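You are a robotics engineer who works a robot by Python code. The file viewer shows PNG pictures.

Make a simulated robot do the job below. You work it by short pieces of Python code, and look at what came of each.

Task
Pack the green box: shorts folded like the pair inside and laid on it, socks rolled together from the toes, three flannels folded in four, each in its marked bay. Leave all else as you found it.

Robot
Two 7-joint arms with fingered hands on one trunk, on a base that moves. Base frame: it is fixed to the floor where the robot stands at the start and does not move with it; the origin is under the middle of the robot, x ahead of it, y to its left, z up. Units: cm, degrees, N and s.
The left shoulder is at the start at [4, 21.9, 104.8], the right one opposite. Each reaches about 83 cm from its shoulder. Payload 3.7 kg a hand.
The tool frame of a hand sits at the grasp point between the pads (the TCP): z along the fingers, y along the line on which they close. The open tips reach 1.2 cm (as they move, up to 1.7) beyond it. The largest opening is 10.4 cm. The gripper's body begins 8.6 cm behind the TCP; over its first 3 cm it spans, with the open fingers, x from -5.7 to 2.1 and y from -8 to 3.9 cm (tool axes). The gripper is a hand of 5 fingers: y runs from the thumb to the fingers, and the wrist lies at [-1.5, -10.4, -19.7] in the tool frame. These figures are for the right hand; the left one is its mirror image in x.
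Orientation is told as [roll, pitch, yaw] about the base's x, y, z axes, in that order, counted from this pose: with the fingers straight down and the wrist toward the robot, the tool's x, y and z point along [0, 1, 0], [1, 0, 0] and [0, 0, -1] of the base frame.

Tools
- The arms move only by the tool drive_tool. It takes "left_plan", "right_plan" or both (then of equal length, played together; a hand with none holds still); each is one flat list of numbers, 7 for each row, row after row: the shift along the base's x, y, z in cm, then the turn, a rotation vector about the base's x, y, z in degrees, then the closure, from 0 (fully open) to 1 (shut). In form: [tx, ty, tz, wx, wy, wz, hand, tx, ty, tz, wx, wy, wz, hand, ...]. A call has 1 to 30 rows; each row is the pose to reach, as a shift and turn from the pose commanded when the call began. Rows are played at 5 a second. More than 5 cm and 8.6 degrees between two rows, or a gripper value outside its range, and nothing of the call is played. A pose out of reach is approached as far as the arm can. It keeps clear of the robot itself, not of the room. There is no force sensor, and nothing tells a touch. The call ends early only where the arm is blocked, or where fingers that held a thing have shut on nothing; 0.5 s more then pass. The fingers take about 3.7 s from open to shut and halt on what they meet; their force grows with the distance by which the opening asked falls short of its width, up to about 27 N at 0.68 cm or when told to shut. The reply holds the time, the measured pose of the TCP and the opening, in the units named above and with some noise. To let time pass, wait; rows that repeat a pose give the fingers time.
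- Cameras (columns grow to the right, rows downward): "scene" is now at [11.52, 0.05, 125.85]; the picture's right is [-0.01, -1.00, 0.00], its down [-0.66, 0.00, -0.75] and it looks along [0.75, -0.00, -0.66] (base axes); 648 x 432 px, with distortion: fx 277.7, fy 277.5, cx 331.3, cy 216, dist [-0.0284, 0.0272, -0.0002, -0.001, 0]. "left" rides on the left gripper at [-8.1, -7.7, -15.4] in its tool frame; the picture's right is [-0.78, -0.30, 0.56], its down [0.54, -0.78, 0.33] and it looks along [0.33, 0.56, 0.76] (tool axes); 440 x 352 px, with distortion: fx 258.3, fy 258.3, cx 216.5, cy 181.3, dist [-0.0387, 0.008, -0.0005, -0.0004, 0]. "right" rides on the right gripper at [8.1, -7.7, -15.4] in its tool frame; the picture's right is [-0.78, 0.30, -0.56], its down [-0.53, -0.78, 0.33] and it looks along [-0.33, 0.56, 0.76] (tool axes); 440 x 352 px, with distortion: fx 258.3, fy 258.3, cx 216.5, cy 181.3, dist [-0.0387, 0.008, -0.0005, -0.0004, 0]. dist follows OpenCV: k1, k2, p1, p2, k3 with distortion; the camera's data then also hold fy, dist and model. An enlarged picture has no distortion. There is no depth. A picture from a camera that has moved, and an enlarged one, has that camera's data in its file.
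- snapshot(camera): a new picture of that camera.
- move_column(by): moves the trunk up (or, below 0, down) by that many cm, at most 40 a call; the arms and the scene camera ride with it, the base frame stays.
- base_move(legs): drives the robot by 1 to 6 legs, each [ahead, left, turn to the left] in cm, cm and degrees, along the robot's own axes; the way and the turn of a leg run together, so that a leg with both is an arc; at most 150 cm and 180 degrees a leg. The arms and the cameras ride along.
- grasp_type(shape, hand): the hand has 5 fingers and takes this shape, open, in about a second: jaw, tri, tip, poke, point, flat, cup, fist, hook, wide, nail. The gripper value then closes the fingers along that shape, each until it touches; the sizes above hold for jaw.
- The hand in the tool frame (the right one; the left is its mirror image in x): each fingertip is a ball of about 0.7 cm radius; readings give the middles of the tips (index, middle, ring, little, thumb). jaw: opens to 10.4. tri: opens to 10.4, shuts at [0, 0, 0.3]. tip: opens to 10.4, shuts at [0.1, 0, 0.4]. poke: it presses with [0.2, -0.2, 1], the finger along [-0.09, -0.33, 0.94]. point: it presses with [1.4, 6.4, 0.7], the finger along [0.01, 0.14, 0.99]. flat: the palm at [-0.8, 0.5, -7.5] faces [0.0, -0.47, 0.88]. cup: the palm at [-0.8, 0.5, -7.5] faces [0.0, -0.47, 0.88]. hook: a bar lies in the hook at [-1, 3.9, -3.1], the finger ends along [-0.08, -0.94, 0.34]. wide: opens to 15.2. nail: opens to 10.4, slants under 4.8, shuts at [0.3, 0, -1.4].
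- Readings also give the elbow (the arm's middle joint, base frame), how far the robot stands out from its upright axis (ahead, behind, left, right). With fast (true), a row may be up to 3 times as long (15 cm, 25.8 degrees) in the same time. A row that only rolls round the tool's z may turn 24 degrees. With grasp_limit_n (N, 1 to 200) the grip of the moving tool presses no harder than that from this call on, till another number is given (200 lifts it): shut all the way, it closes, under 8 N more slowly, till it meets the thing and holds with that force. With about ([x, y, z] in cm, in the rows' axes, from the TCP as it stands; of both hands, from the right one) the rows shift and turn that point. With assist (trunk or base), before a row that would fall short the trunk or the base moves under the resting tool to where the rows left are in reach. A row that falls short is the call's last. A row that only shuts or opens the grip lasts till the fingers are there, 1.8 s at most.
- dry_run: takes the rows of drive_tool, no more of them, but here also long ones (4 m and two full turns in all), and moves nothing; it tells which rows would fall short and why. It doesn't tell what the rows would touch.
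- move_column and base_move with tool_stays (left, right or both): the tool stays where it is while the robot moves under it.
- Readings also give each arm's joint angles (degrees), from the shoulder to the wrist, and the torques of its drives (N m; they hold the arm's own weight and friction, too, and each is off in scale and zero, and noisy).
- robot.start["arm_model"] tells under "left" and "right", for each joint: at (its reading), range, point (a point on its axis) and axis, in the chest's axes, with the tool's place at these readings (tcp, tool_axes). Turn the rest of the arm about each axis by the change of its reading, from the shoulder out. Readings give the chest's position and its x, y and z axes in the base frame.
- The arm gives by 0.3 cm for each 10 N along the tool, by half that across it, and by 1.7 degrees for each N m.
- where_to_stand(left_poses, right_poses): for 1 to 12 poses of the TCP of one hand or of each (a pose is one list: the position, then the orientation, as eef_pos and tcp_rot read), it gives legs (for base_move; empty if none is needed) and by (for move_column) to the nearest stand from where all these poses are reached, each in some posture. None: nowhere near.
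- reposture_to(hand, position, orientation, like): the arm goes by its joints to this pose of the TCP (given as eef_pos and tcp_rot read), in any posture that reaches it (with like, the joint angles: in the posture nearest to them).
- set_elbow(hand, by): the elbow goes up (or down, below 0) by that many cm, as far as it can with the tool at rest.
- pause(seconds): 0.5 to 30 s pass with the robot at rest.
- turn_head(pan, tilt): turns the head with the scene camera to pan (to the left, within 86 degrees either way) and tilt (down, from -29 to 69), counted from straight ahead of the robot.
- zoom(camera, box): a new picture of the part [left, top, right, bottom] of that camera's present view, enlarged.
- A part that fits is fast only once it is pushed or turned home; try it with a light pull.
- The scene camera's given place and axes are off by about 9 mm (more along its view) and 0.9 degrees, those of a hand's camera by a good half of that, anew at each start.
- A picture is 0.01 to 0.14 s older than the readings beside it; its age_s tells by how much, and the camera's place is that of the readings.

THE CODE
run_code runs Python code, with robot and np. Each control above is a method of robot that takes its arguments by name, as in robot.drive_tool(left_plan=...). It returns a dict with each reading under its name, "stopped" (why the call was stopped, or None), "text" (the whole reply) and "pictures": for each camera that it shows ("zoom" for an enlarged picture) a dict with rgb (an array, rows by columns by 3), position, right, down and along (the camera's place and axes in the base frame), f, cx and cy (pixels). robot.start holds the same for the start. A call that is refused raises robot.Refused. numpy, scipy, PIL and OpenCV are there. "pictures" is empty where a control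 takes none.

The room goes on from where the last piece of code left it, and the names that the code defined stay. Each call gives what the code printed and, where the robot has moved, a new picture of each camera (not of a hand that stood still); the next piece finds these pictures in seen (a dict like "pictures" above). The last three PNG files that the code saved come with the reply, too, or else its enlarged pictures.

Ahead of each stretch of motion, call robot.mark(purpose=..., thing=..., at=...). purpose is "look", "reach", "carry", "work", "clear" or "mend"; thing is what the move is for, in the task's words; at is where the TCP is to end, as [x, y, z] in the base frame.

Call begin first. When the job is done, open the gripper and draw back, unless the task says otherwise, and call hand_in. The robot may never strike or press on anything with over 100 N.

Request:
begin()

```text
The code runs in /workdir/runs/start0.
time: 0.0
left_eef_pos: [40.14, 31.17, 96.41]
left_tcp_rot: [-0.2, -0.4, -0.3]
left_gripper_width: 10.37
left_shape: jaw
left_fingertips: [[-0.6, 5.78, 0.35], [1.1, 5.93, 0.38], [2.81, 5.99, -0.02], [4.3, 5.73, -1.96], [0.04, -5.88, 0.19]]
left_joint angles: [51.8, 68.5, -18.2, 129.2, 72.1, -100.7, 43.4]
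left_joint torques: [10.26, 5.01, 5.26, 0.03, -0.57, 0.6, -0.02]
left_elbow: [14.79, 51.19, 98.81]
right_eef_pos: [47.09, -14.66, 93.33]
right_tcp_rot: [0.0, -0.5, -0.1]
right_gripper_width: 10.37
right_shape: jaw
right_fingertips: [[0.58, 5.87, 0.26], [-1.11, 5.89, 0.35], [-2.77, 5.89, 0.06], [-4.32, 5.77, -1.88], [-0.08, -5.94, 0.14]]
right_joint angles: [78.0, 41.5, -58.5, 120.4, -123.4, 102.1, -114.9]
right_joint torques: [16.29, 1.28, 5.1, -0.72, -0.88, -0.3, -0.04]
right_elbow: [28.6, -41.68, 100.69]
trunk travel left (down, up): [-28.5, 18.6]
robot x, y, heading: [-0.29, -0.33, -0.0]
stands out: [55.0, 40.0, 59.0, 49.0]
chest position: [0.12, 0.1, 104.76]
chest axes: [[1.0, 0.0, -0.0011], [0.0, 1.0, -0.0007], [0.0011, 0.0007, 1.0]]
head pan, tilt: [-0.3, 41.3]
at 0 s; pictures: scene, right, left
```

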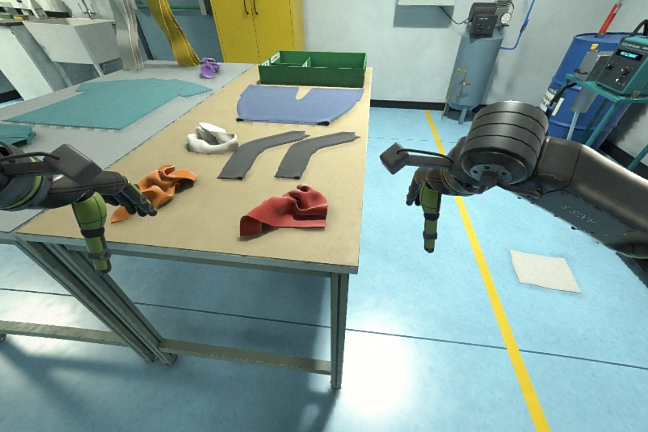

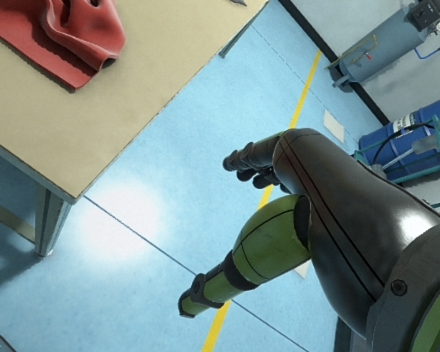

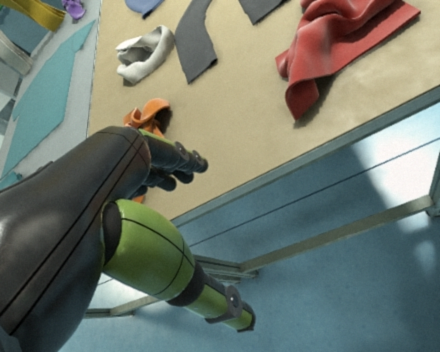

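```python
import json
print({k:(v if k not in('pictures','text') else None) for k,v in robot.start.items()})
p=robot.start['pictures']['scene']
print({k:v for k,v in p.items() if k!='rgb'})
z1=robot.zoom(camera='scene',box=[230,30,400,143])
z2=robot.zoom(camera='scene',box=[160,100,380,246])
z3=robot.zoom(camera='scene',box=[60,20,420,260])
print({k:v for k,v in z1['pictures']['zoom'].items() if k!='rgb'}, z1['pictures']['zoom']['rgb'].shape)
```

```text
{'stopped': None, 'text': None, 'time': 0.0, 'left_eef_pos': [40.14, 31.17, 96.41], 'left_tcp_rot': [-0.2, -0.4, -0.3], 'left_gripper_width': 10.37, 'left_shape': 'jaw', 'left_fingertips': [[-0.6, 5.78, 0.35], [1.1, 5.93, 0.38], [2.81, 5.99, -0.02], [4.3, 5.73, -1.96], [0.04, -5.88, 0.19]], 'left_joint angles': [51.8, 68.5, -18.2, 129.2, 72.1, -100.7, 43.4], 'left_joint torques': [10.26, 5.01, 5.26, 0.03, -0.57, 0.6, -0.02], 'left_elbow': [14.79, 51.19, 98.81], 'right_eef_pos': [47.09, -14.66, 93.33], 'right_tcp_rot': [0.0, -0.5, -0.1], 'right_gripper_width': 10.37, 'right_shape': 'jaw', 'right_fingertips': [[0.58, 5.87, 0.26], [-1.11, 5.89, 0.35], [-2.77, 5.89, 0.06], [-4.32, 5.77, -1.88], [-0.08, -5.94, 0.14]], 'right_joint angles': [78.0, 41.5, -58.5, 120.4, -123.4, 102.1, -114.9], 'right_joint torques': [16.29, 1.28, 5.1, -0.72, -0.88, -0.3, -0.04], 'right_elbow': [28.6, -41.68, 100.69], 'trunk travel left (down, up)': [-28.5, 18.6], 'robot x, y, heading': [-0.29, -0.33, -0.0], 'stands out': [55.0, 40.0, 59.0, 49.0], 'chest position': [0.12, 0.1, 104.76], 'chest axes': [[1.0, 0.0, -0.0011], [0.0, 1.0, -0.0007], [0.0011, 0.0007, 1.0]], 'head pan, tilt': [-0.3, 41.3], 'pictures': None, 'arm_model': {'left': {'at': [51.81, 68.48, -18.21, 129.15, 72.14, -100.7, 43.39], 'range': [[-66.0, 170.0], [-23.0, 147.0], [-147.0,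 147.0], [2.0, 144.0], [-164.0, 164.0], [-115.0, 115.0], [-172.0, 172.0]], 'point': [[3.88, 14.98, 0.07], [3.88, 21.84, 0.08], [6.63, 30.69, -2.07], [14.67, 51.12, -5.95], [20.36, 46.08, -0.12], [29.32, 32.6, 11.48], [32.66, 32.58, 7.12]], 'axis': [[0.0, -1.0, -0.0007], [0.6174, -0.0006, 0.7866], [-0.2886, -0.9304, 0.2258], [0.5022, -0.3479, -0.7917], [-0.4499, 0.6767, -0.5828], [-0.5488, -0.7243, -0.4173], [-0.6088, 0.0042, 0.7933]], 'slides': [False, False, False, False, False, False, False], 'tcp': [39.92, 31.02, -8.15], 'tool_axes': [[0.0053, 1.0, -0.0012], [0.9999, -0.0053, 0.0088], [0.0088, -0.0013, -1.0]]}, 'right': {'at': [78.01, 41.51, -58.48, 120.43, -123.37, 102.13, -114.9], 'range': [[-66.0, 170.0], [-23.0, 147.0], [-147.0, 147.0], [2.0, 144.0], [-164.0, 164.0], [-115.0, 115.0], [-172.0, 172.0]], 'point': [[3.88, -15.14, 0.05], [3.88, -21.99, 0.05], [10.85, -28.3, -1.43], [28.44, -41.73, -4.09], [32.24, -33.93, -0.02], [36.2, -16.3, 8.33], [39.56, -16.29, 3.97]], 'axis': [[0.0, -1.0, -0.0007], [-0.2066, 0.0007, -0.9784], [0.7327, -0.6626, -0.1552], [-0.1628, -0.3922, 0.9054], [0.1987, 0.8858, 0.4194], [-0.7175, 0.423, -0.5534], [0.6109, 0.0006, -0.7917]], 'slides': [False, False, False, False, False, False, False], 'tcp': [46.87, -14.77, -11.27], 'tool_axes': [[0.0014, 1.0, 0.0018], [0.9999, -0.0014, 0.0114], [0.0115, 0.0018, -0.9999]]}}}
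{'position': array([1.1520e+01, 5.0000e-02, 1.2585e+02]), 'right': array([-5.e-03, -1.e+00,  8.e-04]), 'down': array([-0.6606,  0.0027, -0.7507]), 'along': array([ 0.7507, -0.0043, -0.6606]), 'f': 277.7, 'cx': 331.3, 'cy': 216.0, 'fy': 277.5, 'dist': array([-0.0284,  0.0272, -0.0002, -0.001 ,  0.    ]), 'model': 'radial', 'age_s': 0.035}
{'position': array([1.1520e+01, 5.0000e-02, 1.2585e+02]), 'right': array([-5.e-03, -1.e+00,  8.e-04]), 'down': array([-0.6606,  0.0027, -0.7507]), 'along': array([ 0.7507, -0.0043, -0.6606]), 'f': 1051.2, 'cx': 385.3, 'cy': 711.6, 'age_s': 0.035} (436, 648, 3)
at 0 s; pictures: 002_zoom.png, 003_zoom.png, 004_zoom.png
```

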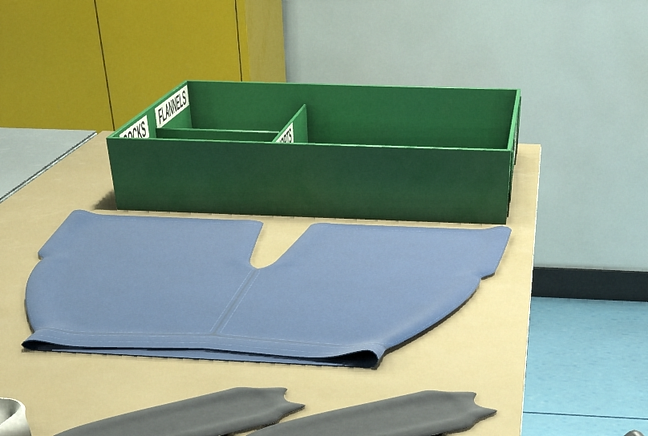

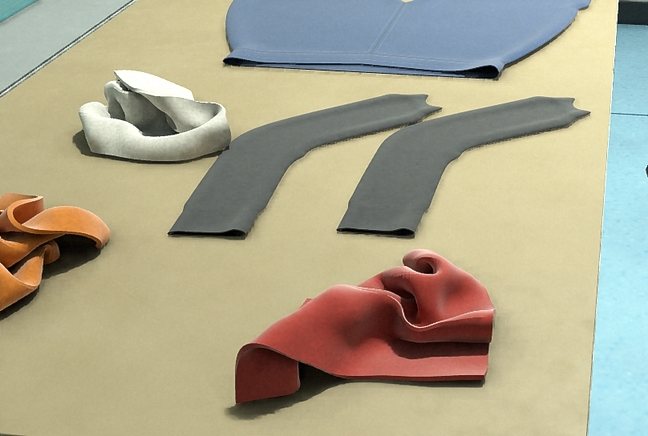

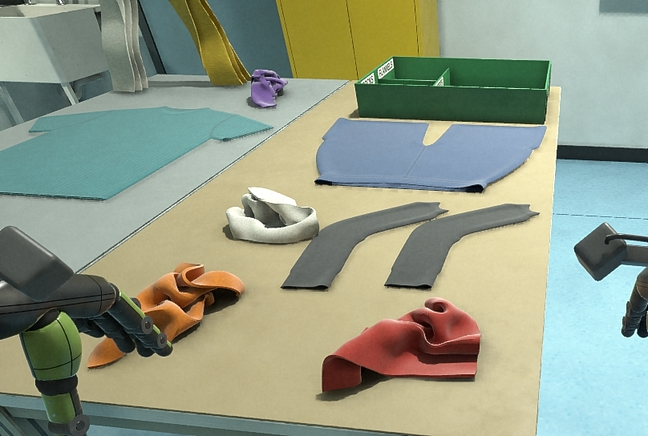

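```python
import cv2, numpy as np
from PIL import Image, ImageDraw
from scipy.spatial.transform import Rotation as Rot
np.set_printoptions(precision=2,suppress=True,linewidth=150)
def ray(p,u,v):
    fy=p.get('fy',p['f'])
    if p.get('dist') is not None:
        K=np.array([[p['f'],0,p['cx']],[0,fy,p['cy']],[0,0,1.]])
        x,y=cv2.undistortPoints(np.array([[[u,v]]],float),K,np.array(p['dist'],float))[0,0]
    else:
        x,y=(u-p['cx'])/p['f'],(v-p['cy'])/fy
    d=np.array(p['along'])+x*np.array(p['right'])+y*np.array(p['down'])
    return np.array(p['position'],float),d/np.linalg.norm(d)
def onz(p,u,v,z):
    o,d=ray(p,u,v); return o+d*(z-o[2])/d[2]
def proj(p,P):
    P=np.atleast_2d(np.array(P,float))-np.array(p['position'])
    X=np.stack([P@np.array(p['right']),P@np.array(p['down']),P@np.array(p['along'])],1)
    x=X[:,0]/X[:,2];y=X[:,1]/X[:,2]
    if p.get('dist') is not None:
        k1,k2,p1,p2,k3=p['dist']; r2=x*x+y*y; s=1+k1*r2+k2*r2**2+k3*r2**3
        x,y=x*s+2*p1*x*y+p2*(r2+2*x*x), y*s+p1*(r2+2*y*y)+2*p2*x*y
    return np.stack([p['f']*x+p['cx'],p.get('fy',p['f'])*y+p['cy']],1)
def tri(*obs):
    A=np.zeros((3,3));b=np.zeros(3);rs=[]
    for p,u,v in obs:
        o,d=ray(p,u,v);M=np.eye(3)-np.outer(d,d);A+=M;b+=M@o;rs.append((o,M))
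    X=np.linalg.solve(A,b)
    return X,[round(float(np.linalg.norm(M@(X-o))),2) for o,M in rs]
def save(p,name,s=2,box=None):
    im=Image.fromarray(p['rgb'])
    if box: im=im.crop(box)
    im.resize((im.width*s,im.height*s),Image.BICUBIC).save(name)
S0=robot.start['pictures']
save(S0['scene'],'a.png');save(S0['right'],'b.png');save(S0['left'],'c.png')
for k in S0: print(k,{a:b for a,b in S0[k].items() if a!='rgb'})
```

```text
scene {'position': array([ 11.52,   0.05, 125.85]), 'right': array([-0.01, -1.  ,  0.  ]), 'down': array([-0.66,  0.  , -0.75]), 'along': array([ 0.75, -0.  , -0.66]), 'f': 277.7, 'cx': 331.3, 'cy': 216.0, 'fy': 277.5, 'dist': array([-0.03,  0.03, -0.  , -0.  ,  0.  ]), 'model': 'radial', 'age_s': 0.035}
right {'position': array([ 39.32,  -6.47, 108.7 ]), 'right': array([ 0.29, -0.78,  0.56]), 'down': array([-0.77, -0.53, -0.34]), 'along': array([ 0.56, -0.33, -0.76]), 'f': 258.3, 'cx': 216.5, 'cy': 181.3, 'fy': 258.3, 'dist': array([-0.04,  0.01, -0.  , -0.  ,  0.  ]), 'model': 'radial', 'age_s': 0.023}
left {'position': array([ 32.31,  23.1 , 111.77]), 'right': array([-0.3 , -0.78, -0.56]), 'down': array([-0.77,  0.54, -0.34]), 'along': array([ 0.56,  0.33, -0.76]), 'f': 258.3, 'cx': 216.5, 'cy': 181.3, 'fy': 258.3, 'dist': array([-0.04,  0.01, -0.  , -0.  ,  0.  ]), 'model': 'radial', 'age_s': 0.029}
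at 0 s; pictures: a.png, b.png, c.png
```

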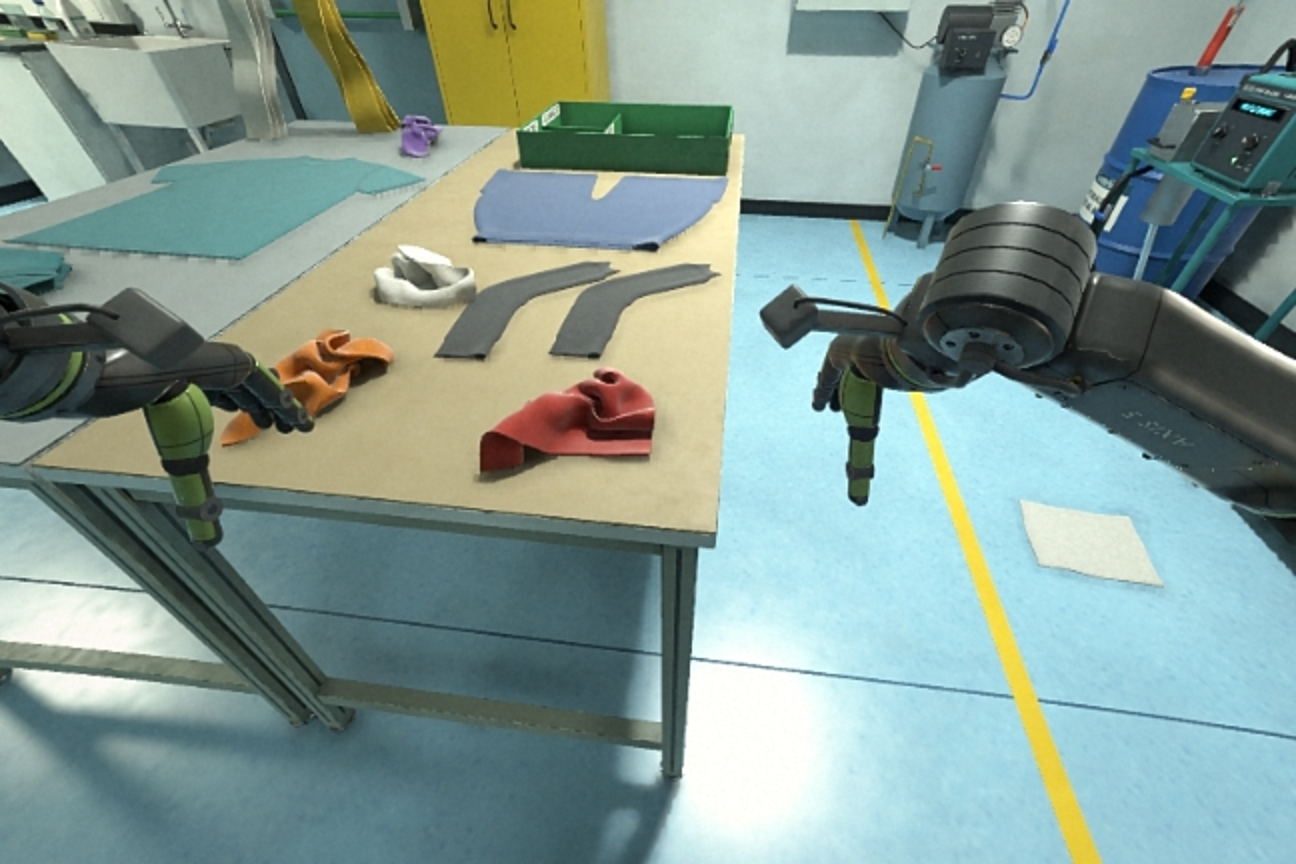

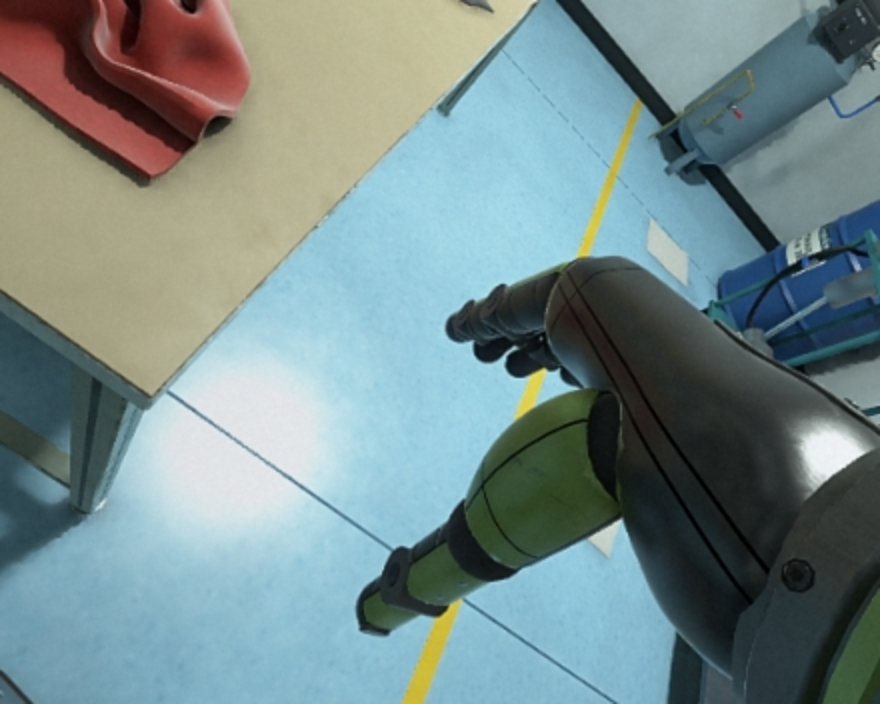

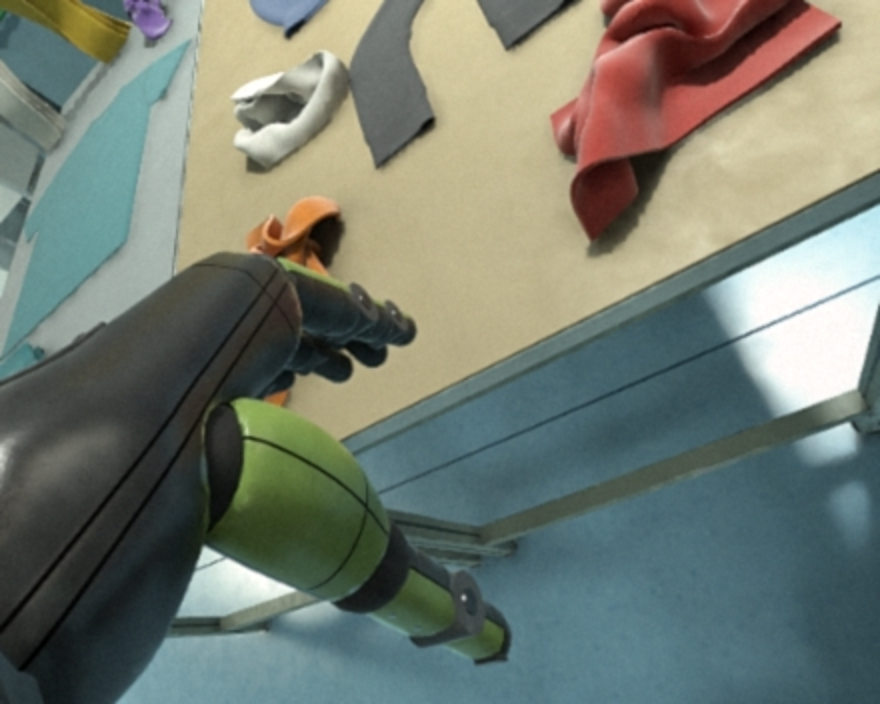

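```python
s,r,l=S0['scene'],S0['right'],S0['left']
print(tri((s,716/2,533/2),(r,152/2,398/2)))
print(tri((s,650/2,455/2),(r,151/2,179/2),(l,840/2,24/2)))
print(tri((s,481/2,472/2),(l,591/2,240/2)))
print(tri((s,435/2,357/2),(l,377/2,167/2)))
print(tri((s,550/2,354/2),(l,507/2,49/2)))
print(tri((s,473/2,241/2),(l,288/2,37/2)))
print('leg',onz(s,672/2,776/2,0))
for zt in (76,78):
  print(zt)
  for n,(u,v) in dict(c_nr=(716,533),c_nl=(30,465),c_fr=(744,134),c_fl=(513,128),box_nr=(728,174),box_nl=(521,168),sh_wl=(473,241),sh_wr=(658,249),sh_ll=(499,170),sh_lr=(727,178),sock1=(435,357),sock2=(550,354),toe1=(620,270),toe2=(720,273),orange=(222,444)).items():
    print(n,onz(s,u/2,v/2,zt))
```

```text
(array([48.53, -5.39, 79.27]), [0.45, 0.45])
(array([59.25,  1.71, 80.47]), [0.48, 0.48, 0.15])
(array([58.2 , 21.57, 78.3 ]), [0.13, 0.13])
(array([85.42, 35.64, 77.21]), [0.35, 0.35])
(array([84.22, 17.09, 78.38]), [0.26, 0.26])
(array([127.14,  40.03,  79.15]), [0.63, 0.63])
leg [49.2  -2.18  0.  ]
76
c_nr [50.9  -6.21 76.  ]
c_nl [62.18 79.3  76.  ]
c_fr [228.   -29.98  76.  ]
c_fl [236.61  53.46  76.  ]
box_nr [181.91 -19.93  76.  ]
box_nl [187.87  41.41  76.  ]
sh_wl [133.31  41.95  76.  ]
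sh_wr [128.65   0.41  76.  ]
sh_ll [185.95  47.56  76.  ]
sh_lr [178.19 -19.29  76.  ]
sock1 [86.61 36.28 76.  ]
sock2 [87.37 17.85 76.  ]
toe1 [118.24   8.15  76.  ]
toe2 [116.83 -12.14  76.  ]
orange [65.97 58.37 76.  ]
78
c_nr [49.32 -5.96 78.  ]
c_nl [60.14 76.12 78.  ]
c_fr [219.31 -28.78  78.  ]
c_fl [227.58  51.32  78.  ]
box_nr [175.08 -19.13  78.  ]
box_nl [180.79  39.75  78.  ]
sh_wl [128.42  40.27  78.  ]
sh_wr [123.95   0.4   78.  ]
sh_ll [178.95  45.66  78.  ]
sh_lr [171.5  -18.52  78.  ]
sock1 [83.6  34.83 78.  ]
sock2 [84.32 17.14 78.  ]
toe1 [113.96   7.83  78.  ]
toe2 [112.6  -11.65  78.  ]
orange [63.79 56.03 78.  ]
at 0 s; pictures: none, as the robot has not moved
```

```python
for n,(u,v) in dict(paper1=(1021,501),paper2=(1163,586),compr=(920,250),wall=(745,214),wall2=(890,220),cart=(1160,330)).items(): print(n,onz(s,u/2,v/2,0))
robot.mark(purpose='look',thing='floor beside the table',at=[47,-15,93])
r1=robot.turn_head(pan=-45,tilt=60)
print(r1['text'])
```

```text
paper1 [ 122.4  -109.28   -0.  ]
paper2 [  92.83 -131.72    0.  ]
compr [ 306.53 -144.12    0.  ]
wall [360.56 -53.33  -0.  ]
wall2 [ 351.14 -141.52    0.  ]
cart [ 221.18 -218.93    0.  ]
time: 1.5
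left_eef_pos: [40.15, 31.13, 96.39]
left_tcp_rot: [-0.2, -0.3, -0.3]
left_gripper_width: 10.37
left_shape: jaw
left_fingertips: [[-0.6, 5.78, 0.35], [1.1, 5.93, 0.38], [2.81, 5.99, -0.02], [4.3, 5.73, -1.96], [0.04, -5.88, 0.19]]
left_joint angles: [51.8, 68.4, -18.3, 129.1, 72.1, -100.7, 43.4]
left_joint torques: [10.08, 5.16, 5.35, -0.38, -0.6, 0.58, -0.07]
left_elbow: [14.8, 51.21, 98.71]
right_eef_pos: [47.09, -14.7, 93.33]
right_tcp_rot: [0.0, -0.5, -0.1]
right_gripper_width: 10.37
right_shape: jaw
right_fingertips: [[0.58, 5.87, 0.26], [-1.11, 5.89, 0.35], [-2.77, 5.89, 0.06], [-4.32, 5.77, -1.88], [-0.08, -5.94, 0.14]]
right_joint angles: [78.0, 41.5, -58.5, 120.4, -123.3, 102.2, -115.0]
right_joint torques: [16.15, 0.92, 4.71, -0.66, -0.89, -0.31, -0.03]
right_elbow: [28.6, -41.68, 100.69]
trunk travel left (down, up): [-28.5, 18.6]
robot x, y, heading: [-0.29, -0.33, -0.0]
stands out: [55.0, 40.0, 59.0, 49.0]
chest position: [0.12, 0.09, 104.76]
chest axes: [[1.0, 0.0, -0.0011], [0.0, 1.0, -0.0007], [0.0011, 0.0007, 1.0]]
head pan, tilt: [-45.1, 60.0]
at 2 s; pictures: scene
```

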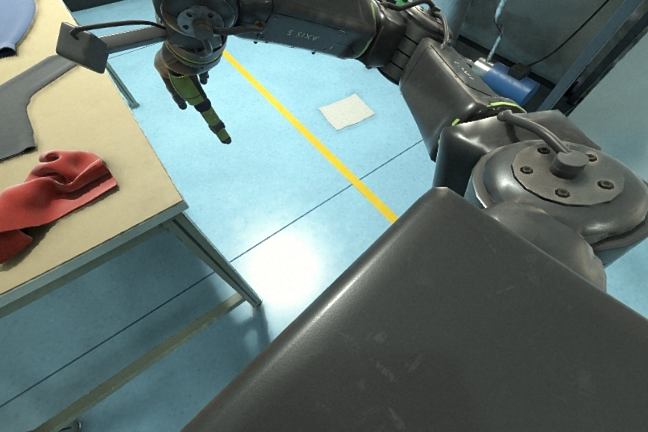

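```python
z=robot.zoom(camera='right',box=[0,272,100,352])
for zz in (0,20,30,40,60,78,100): print(zz,onz(r,0,336,zz),onz(r,16,352,zz))
s1=r1['pictures']['scene']
for zz in (100,110,115): print(zz,onz(s1,440,187,zz),onz(s1,185,431,zz))
print(s1['position'])
print(tri((s,716/2,533/2),(r,152/2,398/2),(s1,186,202)))
print(robot.where_to_stand(left_poses=[[150,30,80,0,0,82]]))
```

```text
0 [26.42 -5.89  0.  ] [ 23.97 -12.25   0.  ]
20 [28.79 -6.   20.  ] [ 26.79 -11.18  20.  ]
30 [29.98 -6.05 30.  ] [ 28.2  -10.65  30.  ]
40 [31.16 -6.1  40.  ] [ 29.62 -10.12  40.  ]
60 [33.54 -6.21 60.  ] [32.44 -9.06 60.  ]
78 [35.68 -6.31 78.  ] [34.98 -8.1  78.  ]
100 [ 38.29  -6.42 100.  ] [ 38.09  -6.93 100.  ]
Traceback (most recent call last):
  File "code5", line 4, in <module>
    s1=r1['pictures']['scene']
       ~~~~~~~~~~~~~~^^^^^^^^^
KeyError: 'scene'
at 2 s; pictures: 007_zoom.png
```

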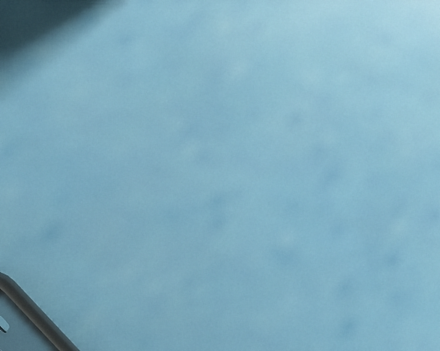

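```python
s1=seen['scene']
z=robot.zoom(camera='scene',box=[290,75,410,155])
for u,v in [(319,108),(357,93),(376,114),(335,131)]: print(onz(s1,u,v,0))
print(tri((s,716/2,533/2),(r,152/2,398/2),(s1,186,202)))
print(tri((s,435/2,357/2),(l,377/2,167/2)))
print(tri((s,599/2,356/2),(s1,35,148)))
print(tri((s,650/2,455/2),(s1,118,190)))
```

```text
[ 121.69 -108.46    0.  ]
[ 114.38 -137.92    0.  ]
[  91.18 -130.8     0.  ]
[  99.09 -100.61    0.  ]
(array([49.2 , -5.59, 77.37]), [0.63, 0.73, 0.68])
(array([85.42, 35.64, 77.21]), [0.35, 0.35])
(array([83.69,  9.63, 77.81]), [0.23, 0.23])
(array([59.14,  1.66, 79.49]), [0.71, 0.71])
at 2 s; pictures: 008_zoom.png
```

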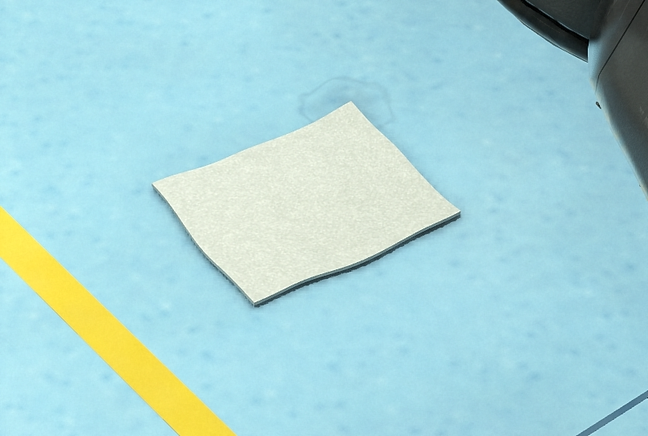

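```python
def legs_to(cur,targets):
    out=[];x,y,h=cur
    for X,Y,H in targets:
        d=np.array([X-x,Y-y]);th=np.radians(H-h);a=np.radians(h)+th/2
        k=1 if abs(th)<1e-6 else (th/2)/np.sin(th/2)
        v=k*np.array([np.cos(a)*d[0]+np.sin(a)*d[1],-np.sin(a)*d[0]+np.cos(a)*d[1]])
        out.append([round(float(v[0]),1),round(float(v[1]),1),round(float(H-h),1)]);x,y,h=X,Y,H
    return out
TA=-7.7;TO=np.array([49.2,-5.6])
def T(u,v):
    a=np.radians(TA);return TO+u*np.array([np.cos(a),np.sin(a)])+v*np.array([-np.sin(a),np.cos(a)])
def brief(r):
    for k in ['time','stopped','left_eef_pos','left_tcp_rot','left_gripper_width','right_eef_pos','right_tcp_rot','right_gripper_width','robot x, y, heading','chest position','left_elbow','right_elbow','stands out']:
        if k in r: print(k,r[k],end=' | ')
    print()
L=legs_to([-0.29,-0.33,0],[(*T(-30,-50),TA),(*T(90,-48),TA),(*T(112,-42),TA+90)])
print(L)
robot.mark(purpose='reach',thing='shorts',at=[155,-10,105])
robot.move_column(by=12)
robot.turn_head(pan=0,tilt=50)
R=robot.base_move(legs=L);brief(R)
```

```text
[[16.5, -49.8, -7.7], [120.0, 2.0, 0.0], [22.0, -12.6, 90.0]]
time 18.5 | stopped None | left_eef_pos [131.69, -20.53, 108.43] | left_tcp_rot [-0.2, -0.3, 79.8] | left_gripper_width 10.37 | right_eef_pos [177.97, -21.53, 105.39] | right_tcp_rot [0.0, -0.5, 80.0] | right_gripper_width 10.37 | robot x, y, heading [155.62, -65.53, 80.0] | chest position [155.44, -65.17, 116.63] | left_elbow [107.5, -42.08, 110.79] | right_elbow [201.41, -44.4, 112.69] | stands out [55.0, 34.0, 59.0, 49.0] |
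at 19 s; pictures: scene, right, left
```

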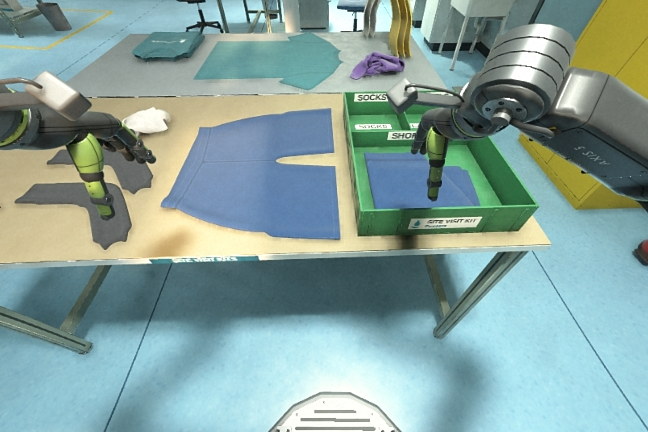

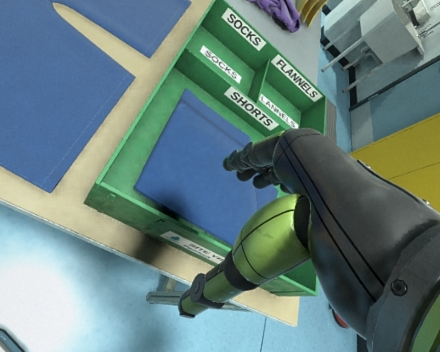

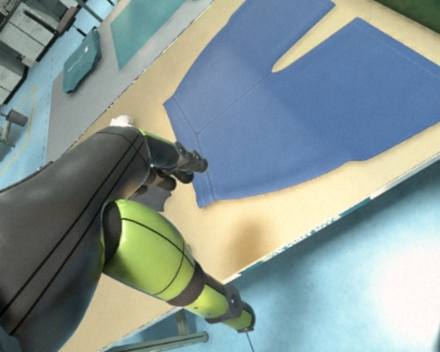

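```python
S1=dict(seen)
Z1=robot.zoom(camera='scene',box=[335,120,515,240])['pictures']['zoom']
Z2=robot.zoom(camera='right',box=[90,70,290,230])['pictures']['zoom']
Z3=robot.zoom(camera='scene',box=[140,95,365,245])['pictures']['zoom']
```

```text
at 19 s; pictures: 013_zoom.png, 014_zoom.png, 015_zoom.png
```

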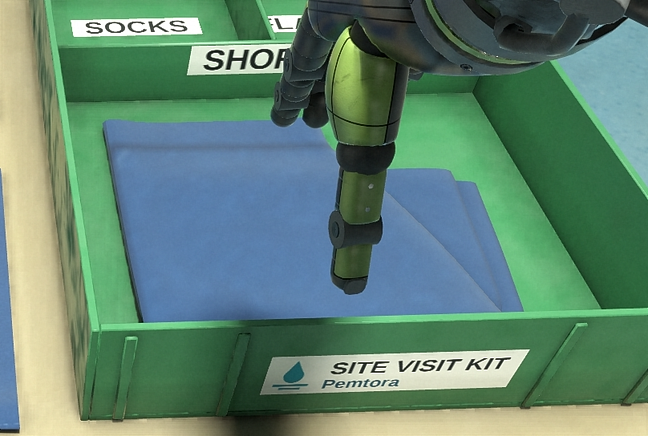

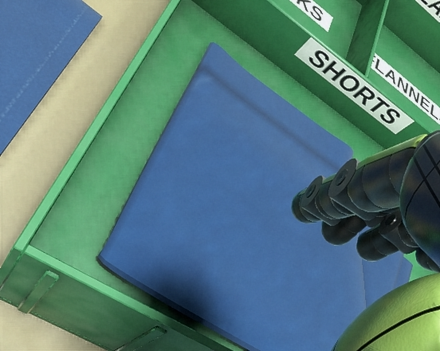

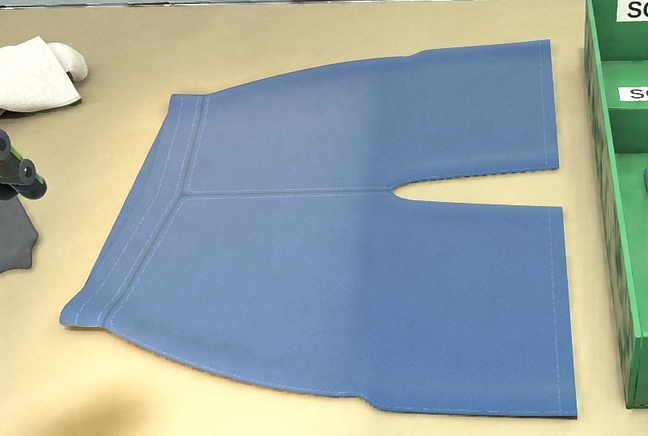

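```python
def T3(u,v,z): return np.array([*T(u,v),z])
def UV(P):
    a=np.radians(TA);d=np.array(P)[...,:2]-TO
    return np.stack([d[...,0]*np.cos(a)+d[...,1]*np.sin(a),-d[...,0]*np.sin(a)+d[...,1]*np.cos(a)],-1)
def ortho(p,u0,u1,v0,v1,z,res=8,grid=5,gain=None):
    us=np.arange(u0,u1,1/res);vs=np.arange(v1,v0,-1/res)
    U,V=np.meshgrid(us,vs);a=np.radians(TA)
    P=np.stack([TO[0]+U*np.cos(a)-V*np.sin(a),TO[1]+U*np.sin(a)+V*np.cos(a),np.full_like(U,z)],-1).reshape(-1,3)
    q=proj(p,P); dep=(P-np.array(p['position']))@np.array(p['along'])
    rr=np.linalg.norm(P-np.array(p['position']),axis=1)
    q[dep<0.45*rr]=-10
    q=q.reshape(*U.shape,2).astype(np.float32)
    im=cv2.remap(np.ascontiguousarray(p['rgb']),q[...,0],q[...,1],cv2.INTER_CUBIC)
    if gain: im=np.clip((im.astype(float)-gain[0])*255/(gain[1]-gain[0]),0,255).astype(np.uint8)
    im=Image.fromarray(im)
    if grid:
        d=ImageDraw.Draw(im,'RGBA')
        for u in np.arange(np.ceil(u0/grid)*grid,u1,grid):
            x=(u-u0)*res;d.line([x,0,x,im.height],fill=(255,255,255,70 if u%10 else 110));d.text((x+2,1),'%d'%u,fill=(255,0,0,255))
        for v in np.arange(np.ceil(v0/grid)*grid,v1,grid):
            y=(v1-v)*res;d.line([0,y,im.width,y],fill=(255,255,255,70 if v%10 else 110));d.text((1,y+1),'%d'%v,fill=(255,0,0,255))
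    return im
def hcat(ims):
    W=sum(i.width for i in ims)+4*(len(ims)-1);H=max(i.height for i in ims);o=Image.new('RGB',(W,H));x=0
    for i in ims:o.paste(i,(x,0));x+=i.width+4
    return o
ortho(S1['scene'],0,185,-10,95,77.5,res=7,grid=10).save('a.png')
hcat([ortho(Z1,120,175,0,50,79.5,res=12,gain=(30,190)),ortho(Z2,120,175,0,50,79.5,res=12,gain=(10,160))]).save('b.png')
hcat([ortho(Z3,68,130,-5,72,77.5,res=9),ortho(S1['left'],68,130,-5,72,77.5,res=9)]).save('c.png')
```

```text
at 19 s; pictures: a.png, b.png, c.png
```

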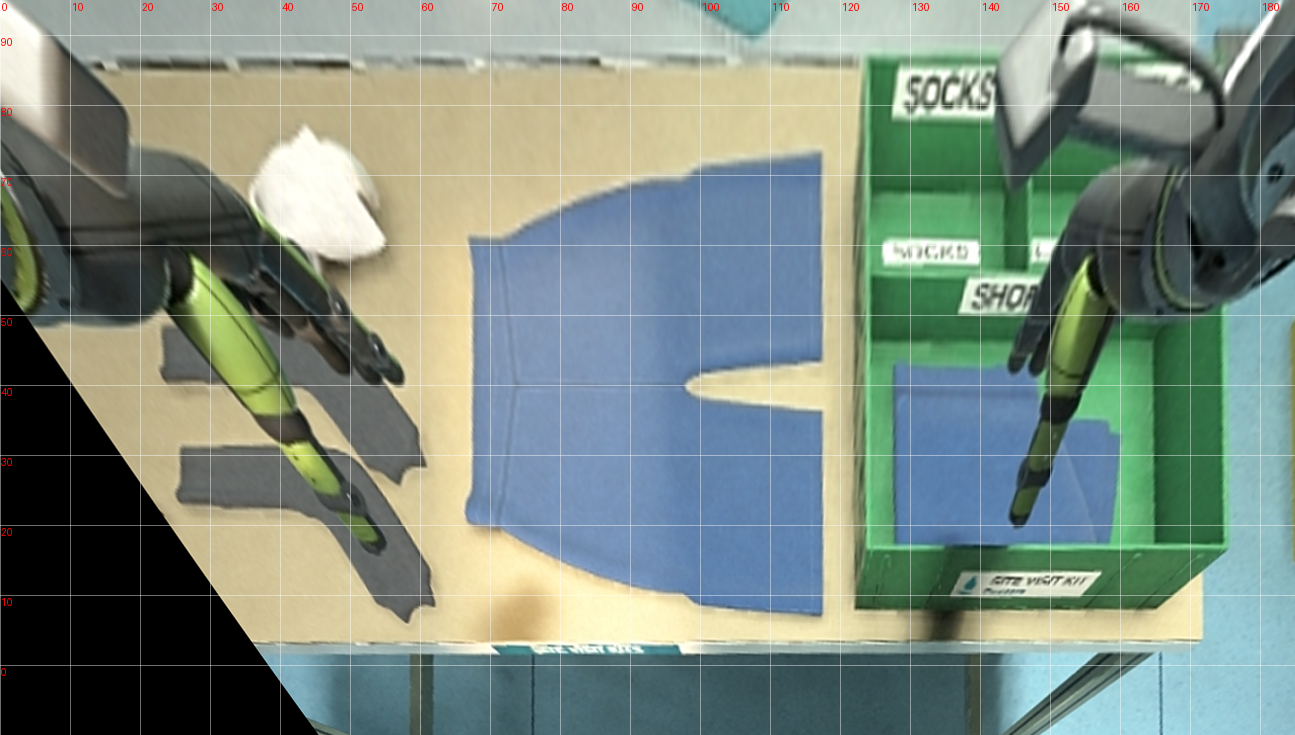

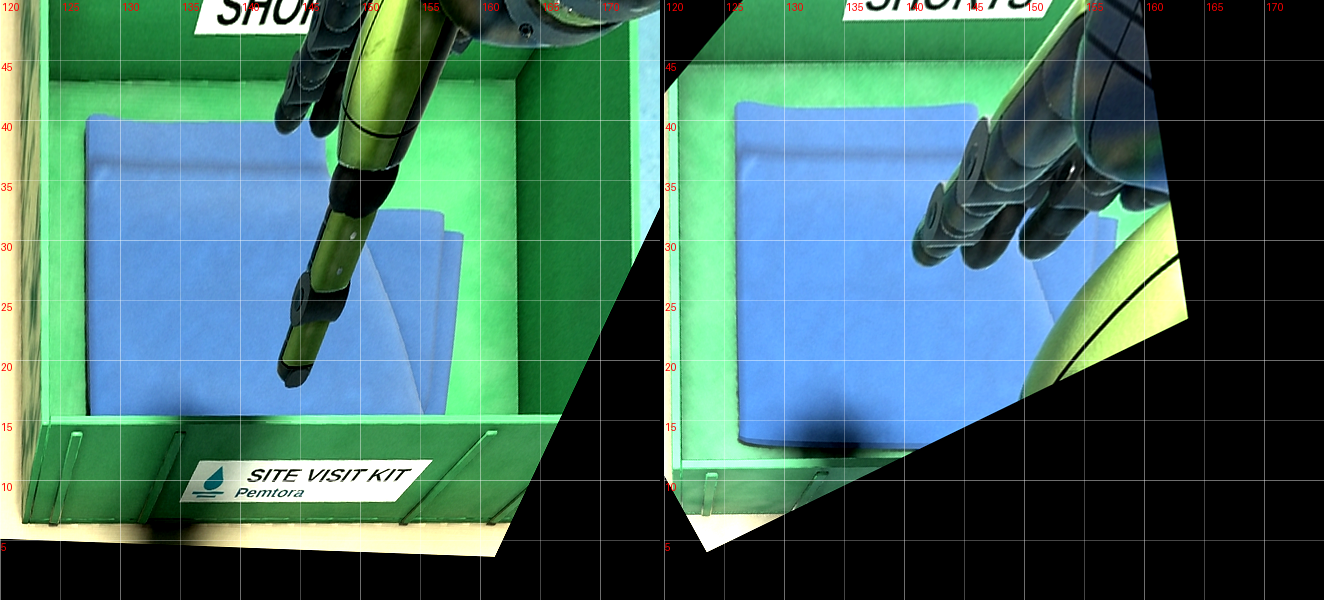

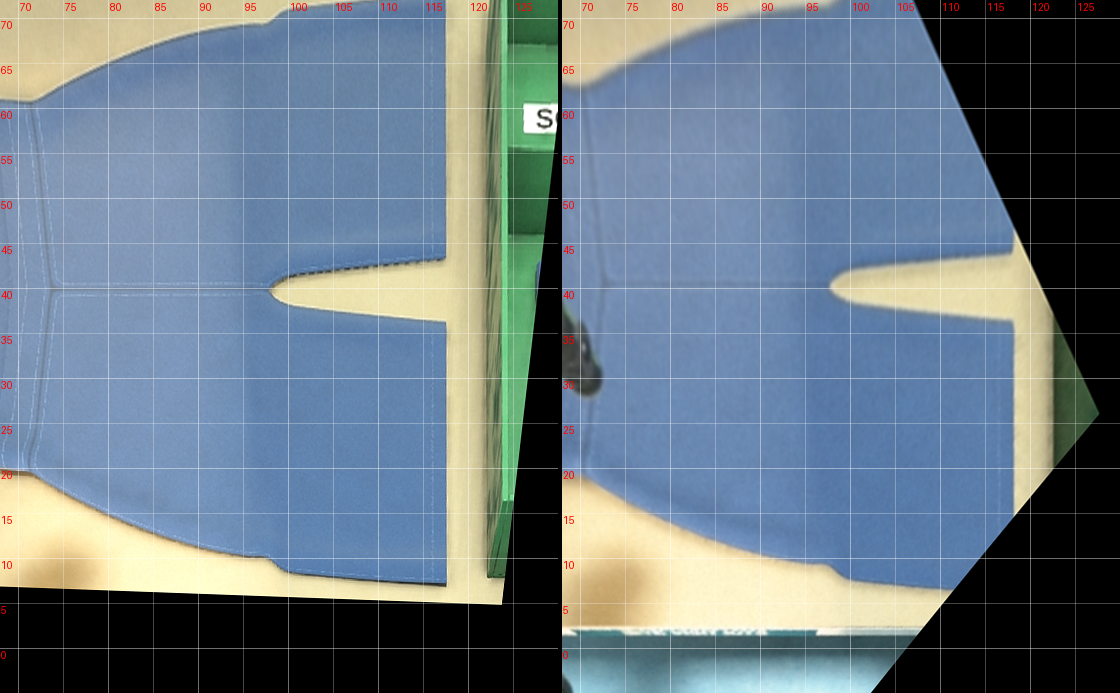

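```python
Za=robot.zoom(camera='scene',box=[420,150,500,215])['pictures']['zoom']
Zb=robot.zoom(camera='right',box=[120,150,210,230])['pictures']['zoom']
Zc=robot.zoom(camera='right',box=[160,75,300,190])['pictures']['zoom']
def enh(p,lo,hi,s=1,ch=None):
    a=p['rgb'].astype(float)
    a=np.clip((a-lo)*255/(hi-lo),0,255).astype(np.uint8);im=Image.fromarray(a);return im.resize((int(im.width*s),int(im.height*s)),Image.BICUBIC)
hcat([enh(Za,40,170,1.3),enh(Zb,10,130,1.3)]).save('a.png')
enh(Zc,20,150,2).save('b.png')
s,r,l=S1['scene'],S1['right'],S1['left']
def show(X): print(UV(X[0]),X[0][2].round(2),X[1])
show(tri((s,276,161),(l,272,71),(r,52,2)))
show(tri((s,335,166),(l,358,17),(r,136,77)))
show(tri((s,340,239),(r,51,192)))
show(tri((s,333,152),(l,335,5),(r,150,57)))
show(tri((s,161,206),(l,200,208)))
show(tri((s,549,244),(r,296,326)))
show(tri((s,358,236),(r,84,202)))
show(tri((s,360,210),(r,96,181)))
show(tri((s,364,153),(r,185,89)))
for v in (50,65,80,95,110):
    w=robot.where_to_stand(right_poses=[[*T3(115,v,81),0,0,82]]);print(v,w['text'] if 'text' in w else w)
```

```text
[97.8  37.43] 79.78 [0.89, 0.32, 0.59]
[116.83  33.69] 80.02 [0.61, 0.25, 0.73]
[116.87   6.45] 78.96 [0.57, 0.57]
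[116.55  41.13] 79.92 [0.64, 0.13, 0.68]
[66.26 20.36] 77.15 [0.58, 0.58]
[172.06   4.18] 76.47 [0.04, 0.04]
[121.47   7.43] 78.62 [0.64, 0.64]
[121.28   7.03] 89.13 [0.46, 0.46]
[125.86  35.44] 83.68 [0.7, 0.7]
50 legs: [[37.5, 7.5, 0.0]]
by: 0.0
65 legs: [[45.0, 15.0, 0.0], [0.0, 0.0, 15.0]]
by: 0.0
80 legs: [[45.0, 15.0, 0.0], [0.0, 0.0, 30.0]]
by: 0.0
95 legs: None
by: None
110 legs: None
by: None
at 19 s; pictures: scene, a.png, b.png
```

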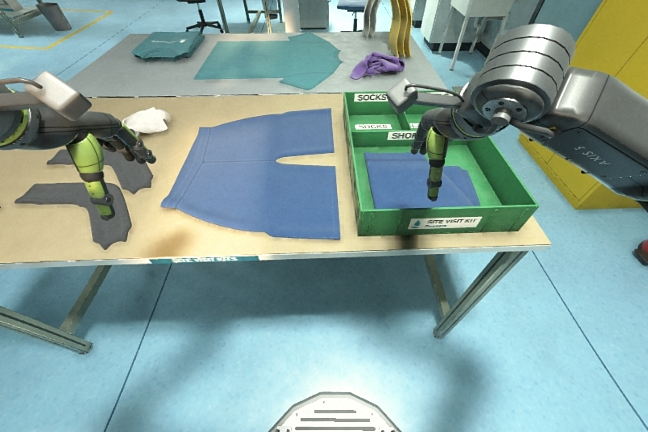

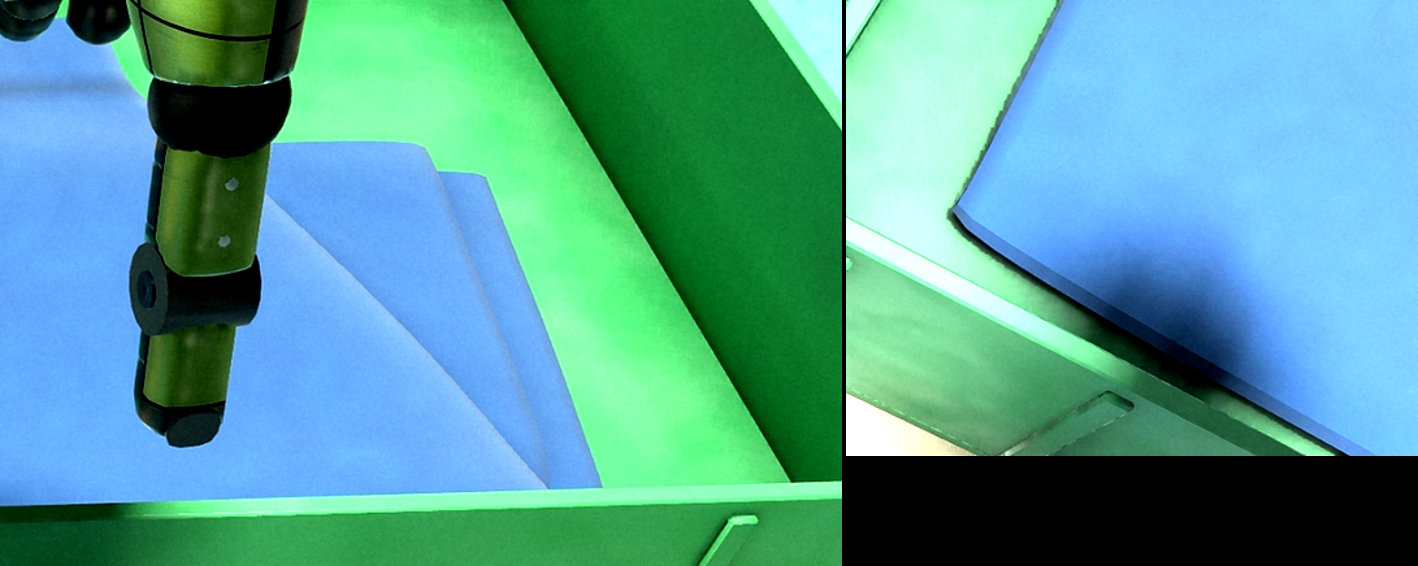

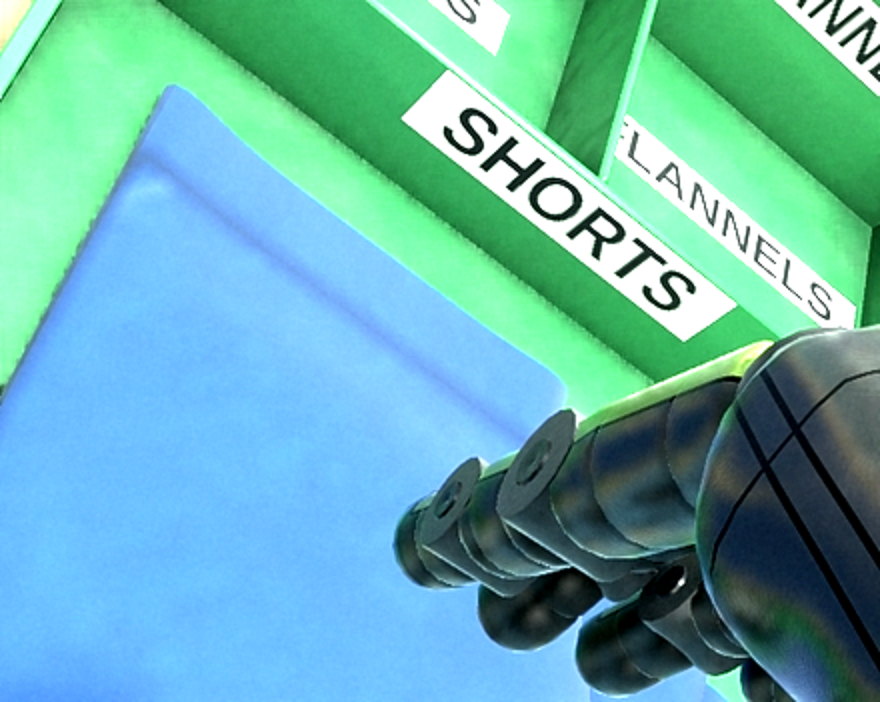

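```python
from scipy.optimize import least_squares
from scipy.spatial.transform import Slerp
R0=np.array([[0,1,0],[1,0,0],[0,0,-1.]]).T
def rpy2R(e): return Rot.from_euler('xyz',e,degrees=True).as_matrix()@R0
def R2rpy(R): return Rot.from_matrix(R@R0.T).as_euler('xyz',degrees=True)
AM=robot.start['arm_model']
def fk(h,q,full=False):
    m=AM[h];R=np.eye(3);t=np.zeros(3);pts=[];axs=[]
    for i in range(7):
        p=np.array(m['point'][i]);a=np.array(m['axis'][i]);a=a/np.linalg.norm(a)
        pts.append(R@p+t);axs.append(R@a)
        Ri=cv2.Rodrigues(a*np.radians(q[i]-m['at'][i]))[0]
        t=R@(p-Ri@p)+t;R=R@Ri
    P=R@np.array(m['tcp'])+t;Rt=R@np.array(m['tool_axes']).T
    return (P,Rt,np.array(pts),np.array(axs)) if full else (P,Rt)
def ik(h,P,Rt,q0,margin=3,it=60):
    rg=np.array(AM[h]['range']);lo=rg[:,0]+margin;hi=rg[:,1]-margin;q=np.clip(np.array(q0,float),lo,hi)
    for k in range(it):
        p,R,pts,axs=fk(h,q,True)
        e=np.r_[P-p,20*cv2.Rodrigues(Rt@R.T)[0].ravel()]
        if np.linalg.norm(e)<0.03:break
        J=np.r_[np.cross(axs,p-pts).T,20*axs.T]
        for _ in range(2):
            dq=np.degrees(J.T@np.linalg.solve(J@J.T+4*np.eye(6),e))
            bad=((q>=hi)&(dq>0))|((q<=lo)&(dq<0))
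            if not bad.any():break
            J=J*~bad
        m=np.abs(dq).max()
        if m>15:dq*=15/m
        q=np.clip(q+dq,lo,hi)
    return q,np.linalg.norm(e)
HD=TA+90
RT=Rot.from_euler('z',TA,degrees=True).as_matrix()   # table axes -> base
def ori(yaw=0,pitch=0,roll=0):
    # yaw: from facing +v (left positive); pitch>0: fingers tip toward tool +y; roll about tool y
    return Rot.from_euler('z',HD+yaw,degrees=True).as_matrix()@Rot.from_euler('y',-pitch,degrees=True).as_matrix()@Rot.from_euler('x',roll,degrees=True).as_matrix()@R0
def tochest(P,Rm,stand):
    u,v,hd,zc=stand;C=Rot.from_euler('z',HD+hd,degrees=True).as_matrix()
    return C.T@(np.array(P)-T3(u,v,zc)),C.T@Rm
Q={h:np.array(R[h+'_joint angles']) for h in('left','right')}
for h in Q:
    p,Rm,pts,axs=fk(h,Q[h],True);print(h,p,np.linalg.norm(pts[3]-pts[1]),np.linalg.norm(pts[5]-pts[3]),Rm.T@(pts[5]-p),Rm.T@axs[6])
for zc in (100,105,110,116):
  for pit in (0,15,30):
    best=0
    for v in np.arange(50,76,1.):
        q,e=ik('right',*tochest(T3(112,v,80),ori(0,pit),(92,-15,0,zc)),Q['right'])
        if e<0.2:best=v;qb=q
    print(zc,pit,best,qb)
print(UV(R['robot x, y, heading'][:2]),UV(R['chest position']))
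for zz in (20,30,40): print(UV(onz(S1['scene'],325,392,zz)),UV(onz(S1['scene'],325,431,zz)))
print(UV(onz(S1['scene'],325,431,76)),UV(S1['scene']['position']),S1['scene']['position'])
```

```text
left [39.8  31.   -7.98] 31.782125225708437 29.349916407003164 [  1.5  -10.43 -19.73] [ 0.  -0.6 -0.8]
right [ 46.79 -14.74 -11.04] 31.78050983192555 29.3455097162132 [ -1.51 -10.44 -19.72] [0.  0.6 0.8]
100 0 60.0 [  84.68    8.77  -61.67   21.82 -124.99   58.64 -167.71]
100 15 65.0 [  82.94    5.71  -60.32   14.79 -128.79   38.84 -168.53]
100 30 68.0 [  78.06    8.35  -64.84   20.25 -141.27   22.02 -152.31]
105 0 60.0 [  80.89    7.16  -62.08   17.94 -124.76   52.81 -169.  ]
105 15 64.0 [  76.67    9.63  -63.49   23.45 -132.4    36.73 -160.69]
105 30 67.0 [  73.35    9.31  -67.55   22.01 -148.79   18.39 -142.4 ]
110 0 59.0 [  75.15    9.75  -63.92   23.64 -126.31   49.54 -164.76]
110 15 63.0 [  72.08   10.16  -65.69   24.23 -134.25   32.16 -157.03]
110 30 66.0 [  70.41    6.86  -73.56   15.89 -152.99   11.55 -132.96]
116 0 58.0 [  70.67    7.42  -64.72   18.12 -125.49   42.21 -166.52]
116 15 62.0 [  69.49    2.93  -64.14    7.82 -126.63   21.28 -168.54]
116 30 0 [  69.49    2.93  -64.14    7.82 -126.63   21.28 -168.54]
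[113.49 -45.13] [113.26 -44.8 ]
[112.05 -19.16] [111.82 -30.21]
[112.19 -20.46] [111.98 -30.56]
[112.32 -21.75] [112.13 -30.9 ]
[112.7  -32.15] [113.65 -34.24] [157.24 -54.76 136.35]
at 19 s; pictures: none, as the robot has not moved
```

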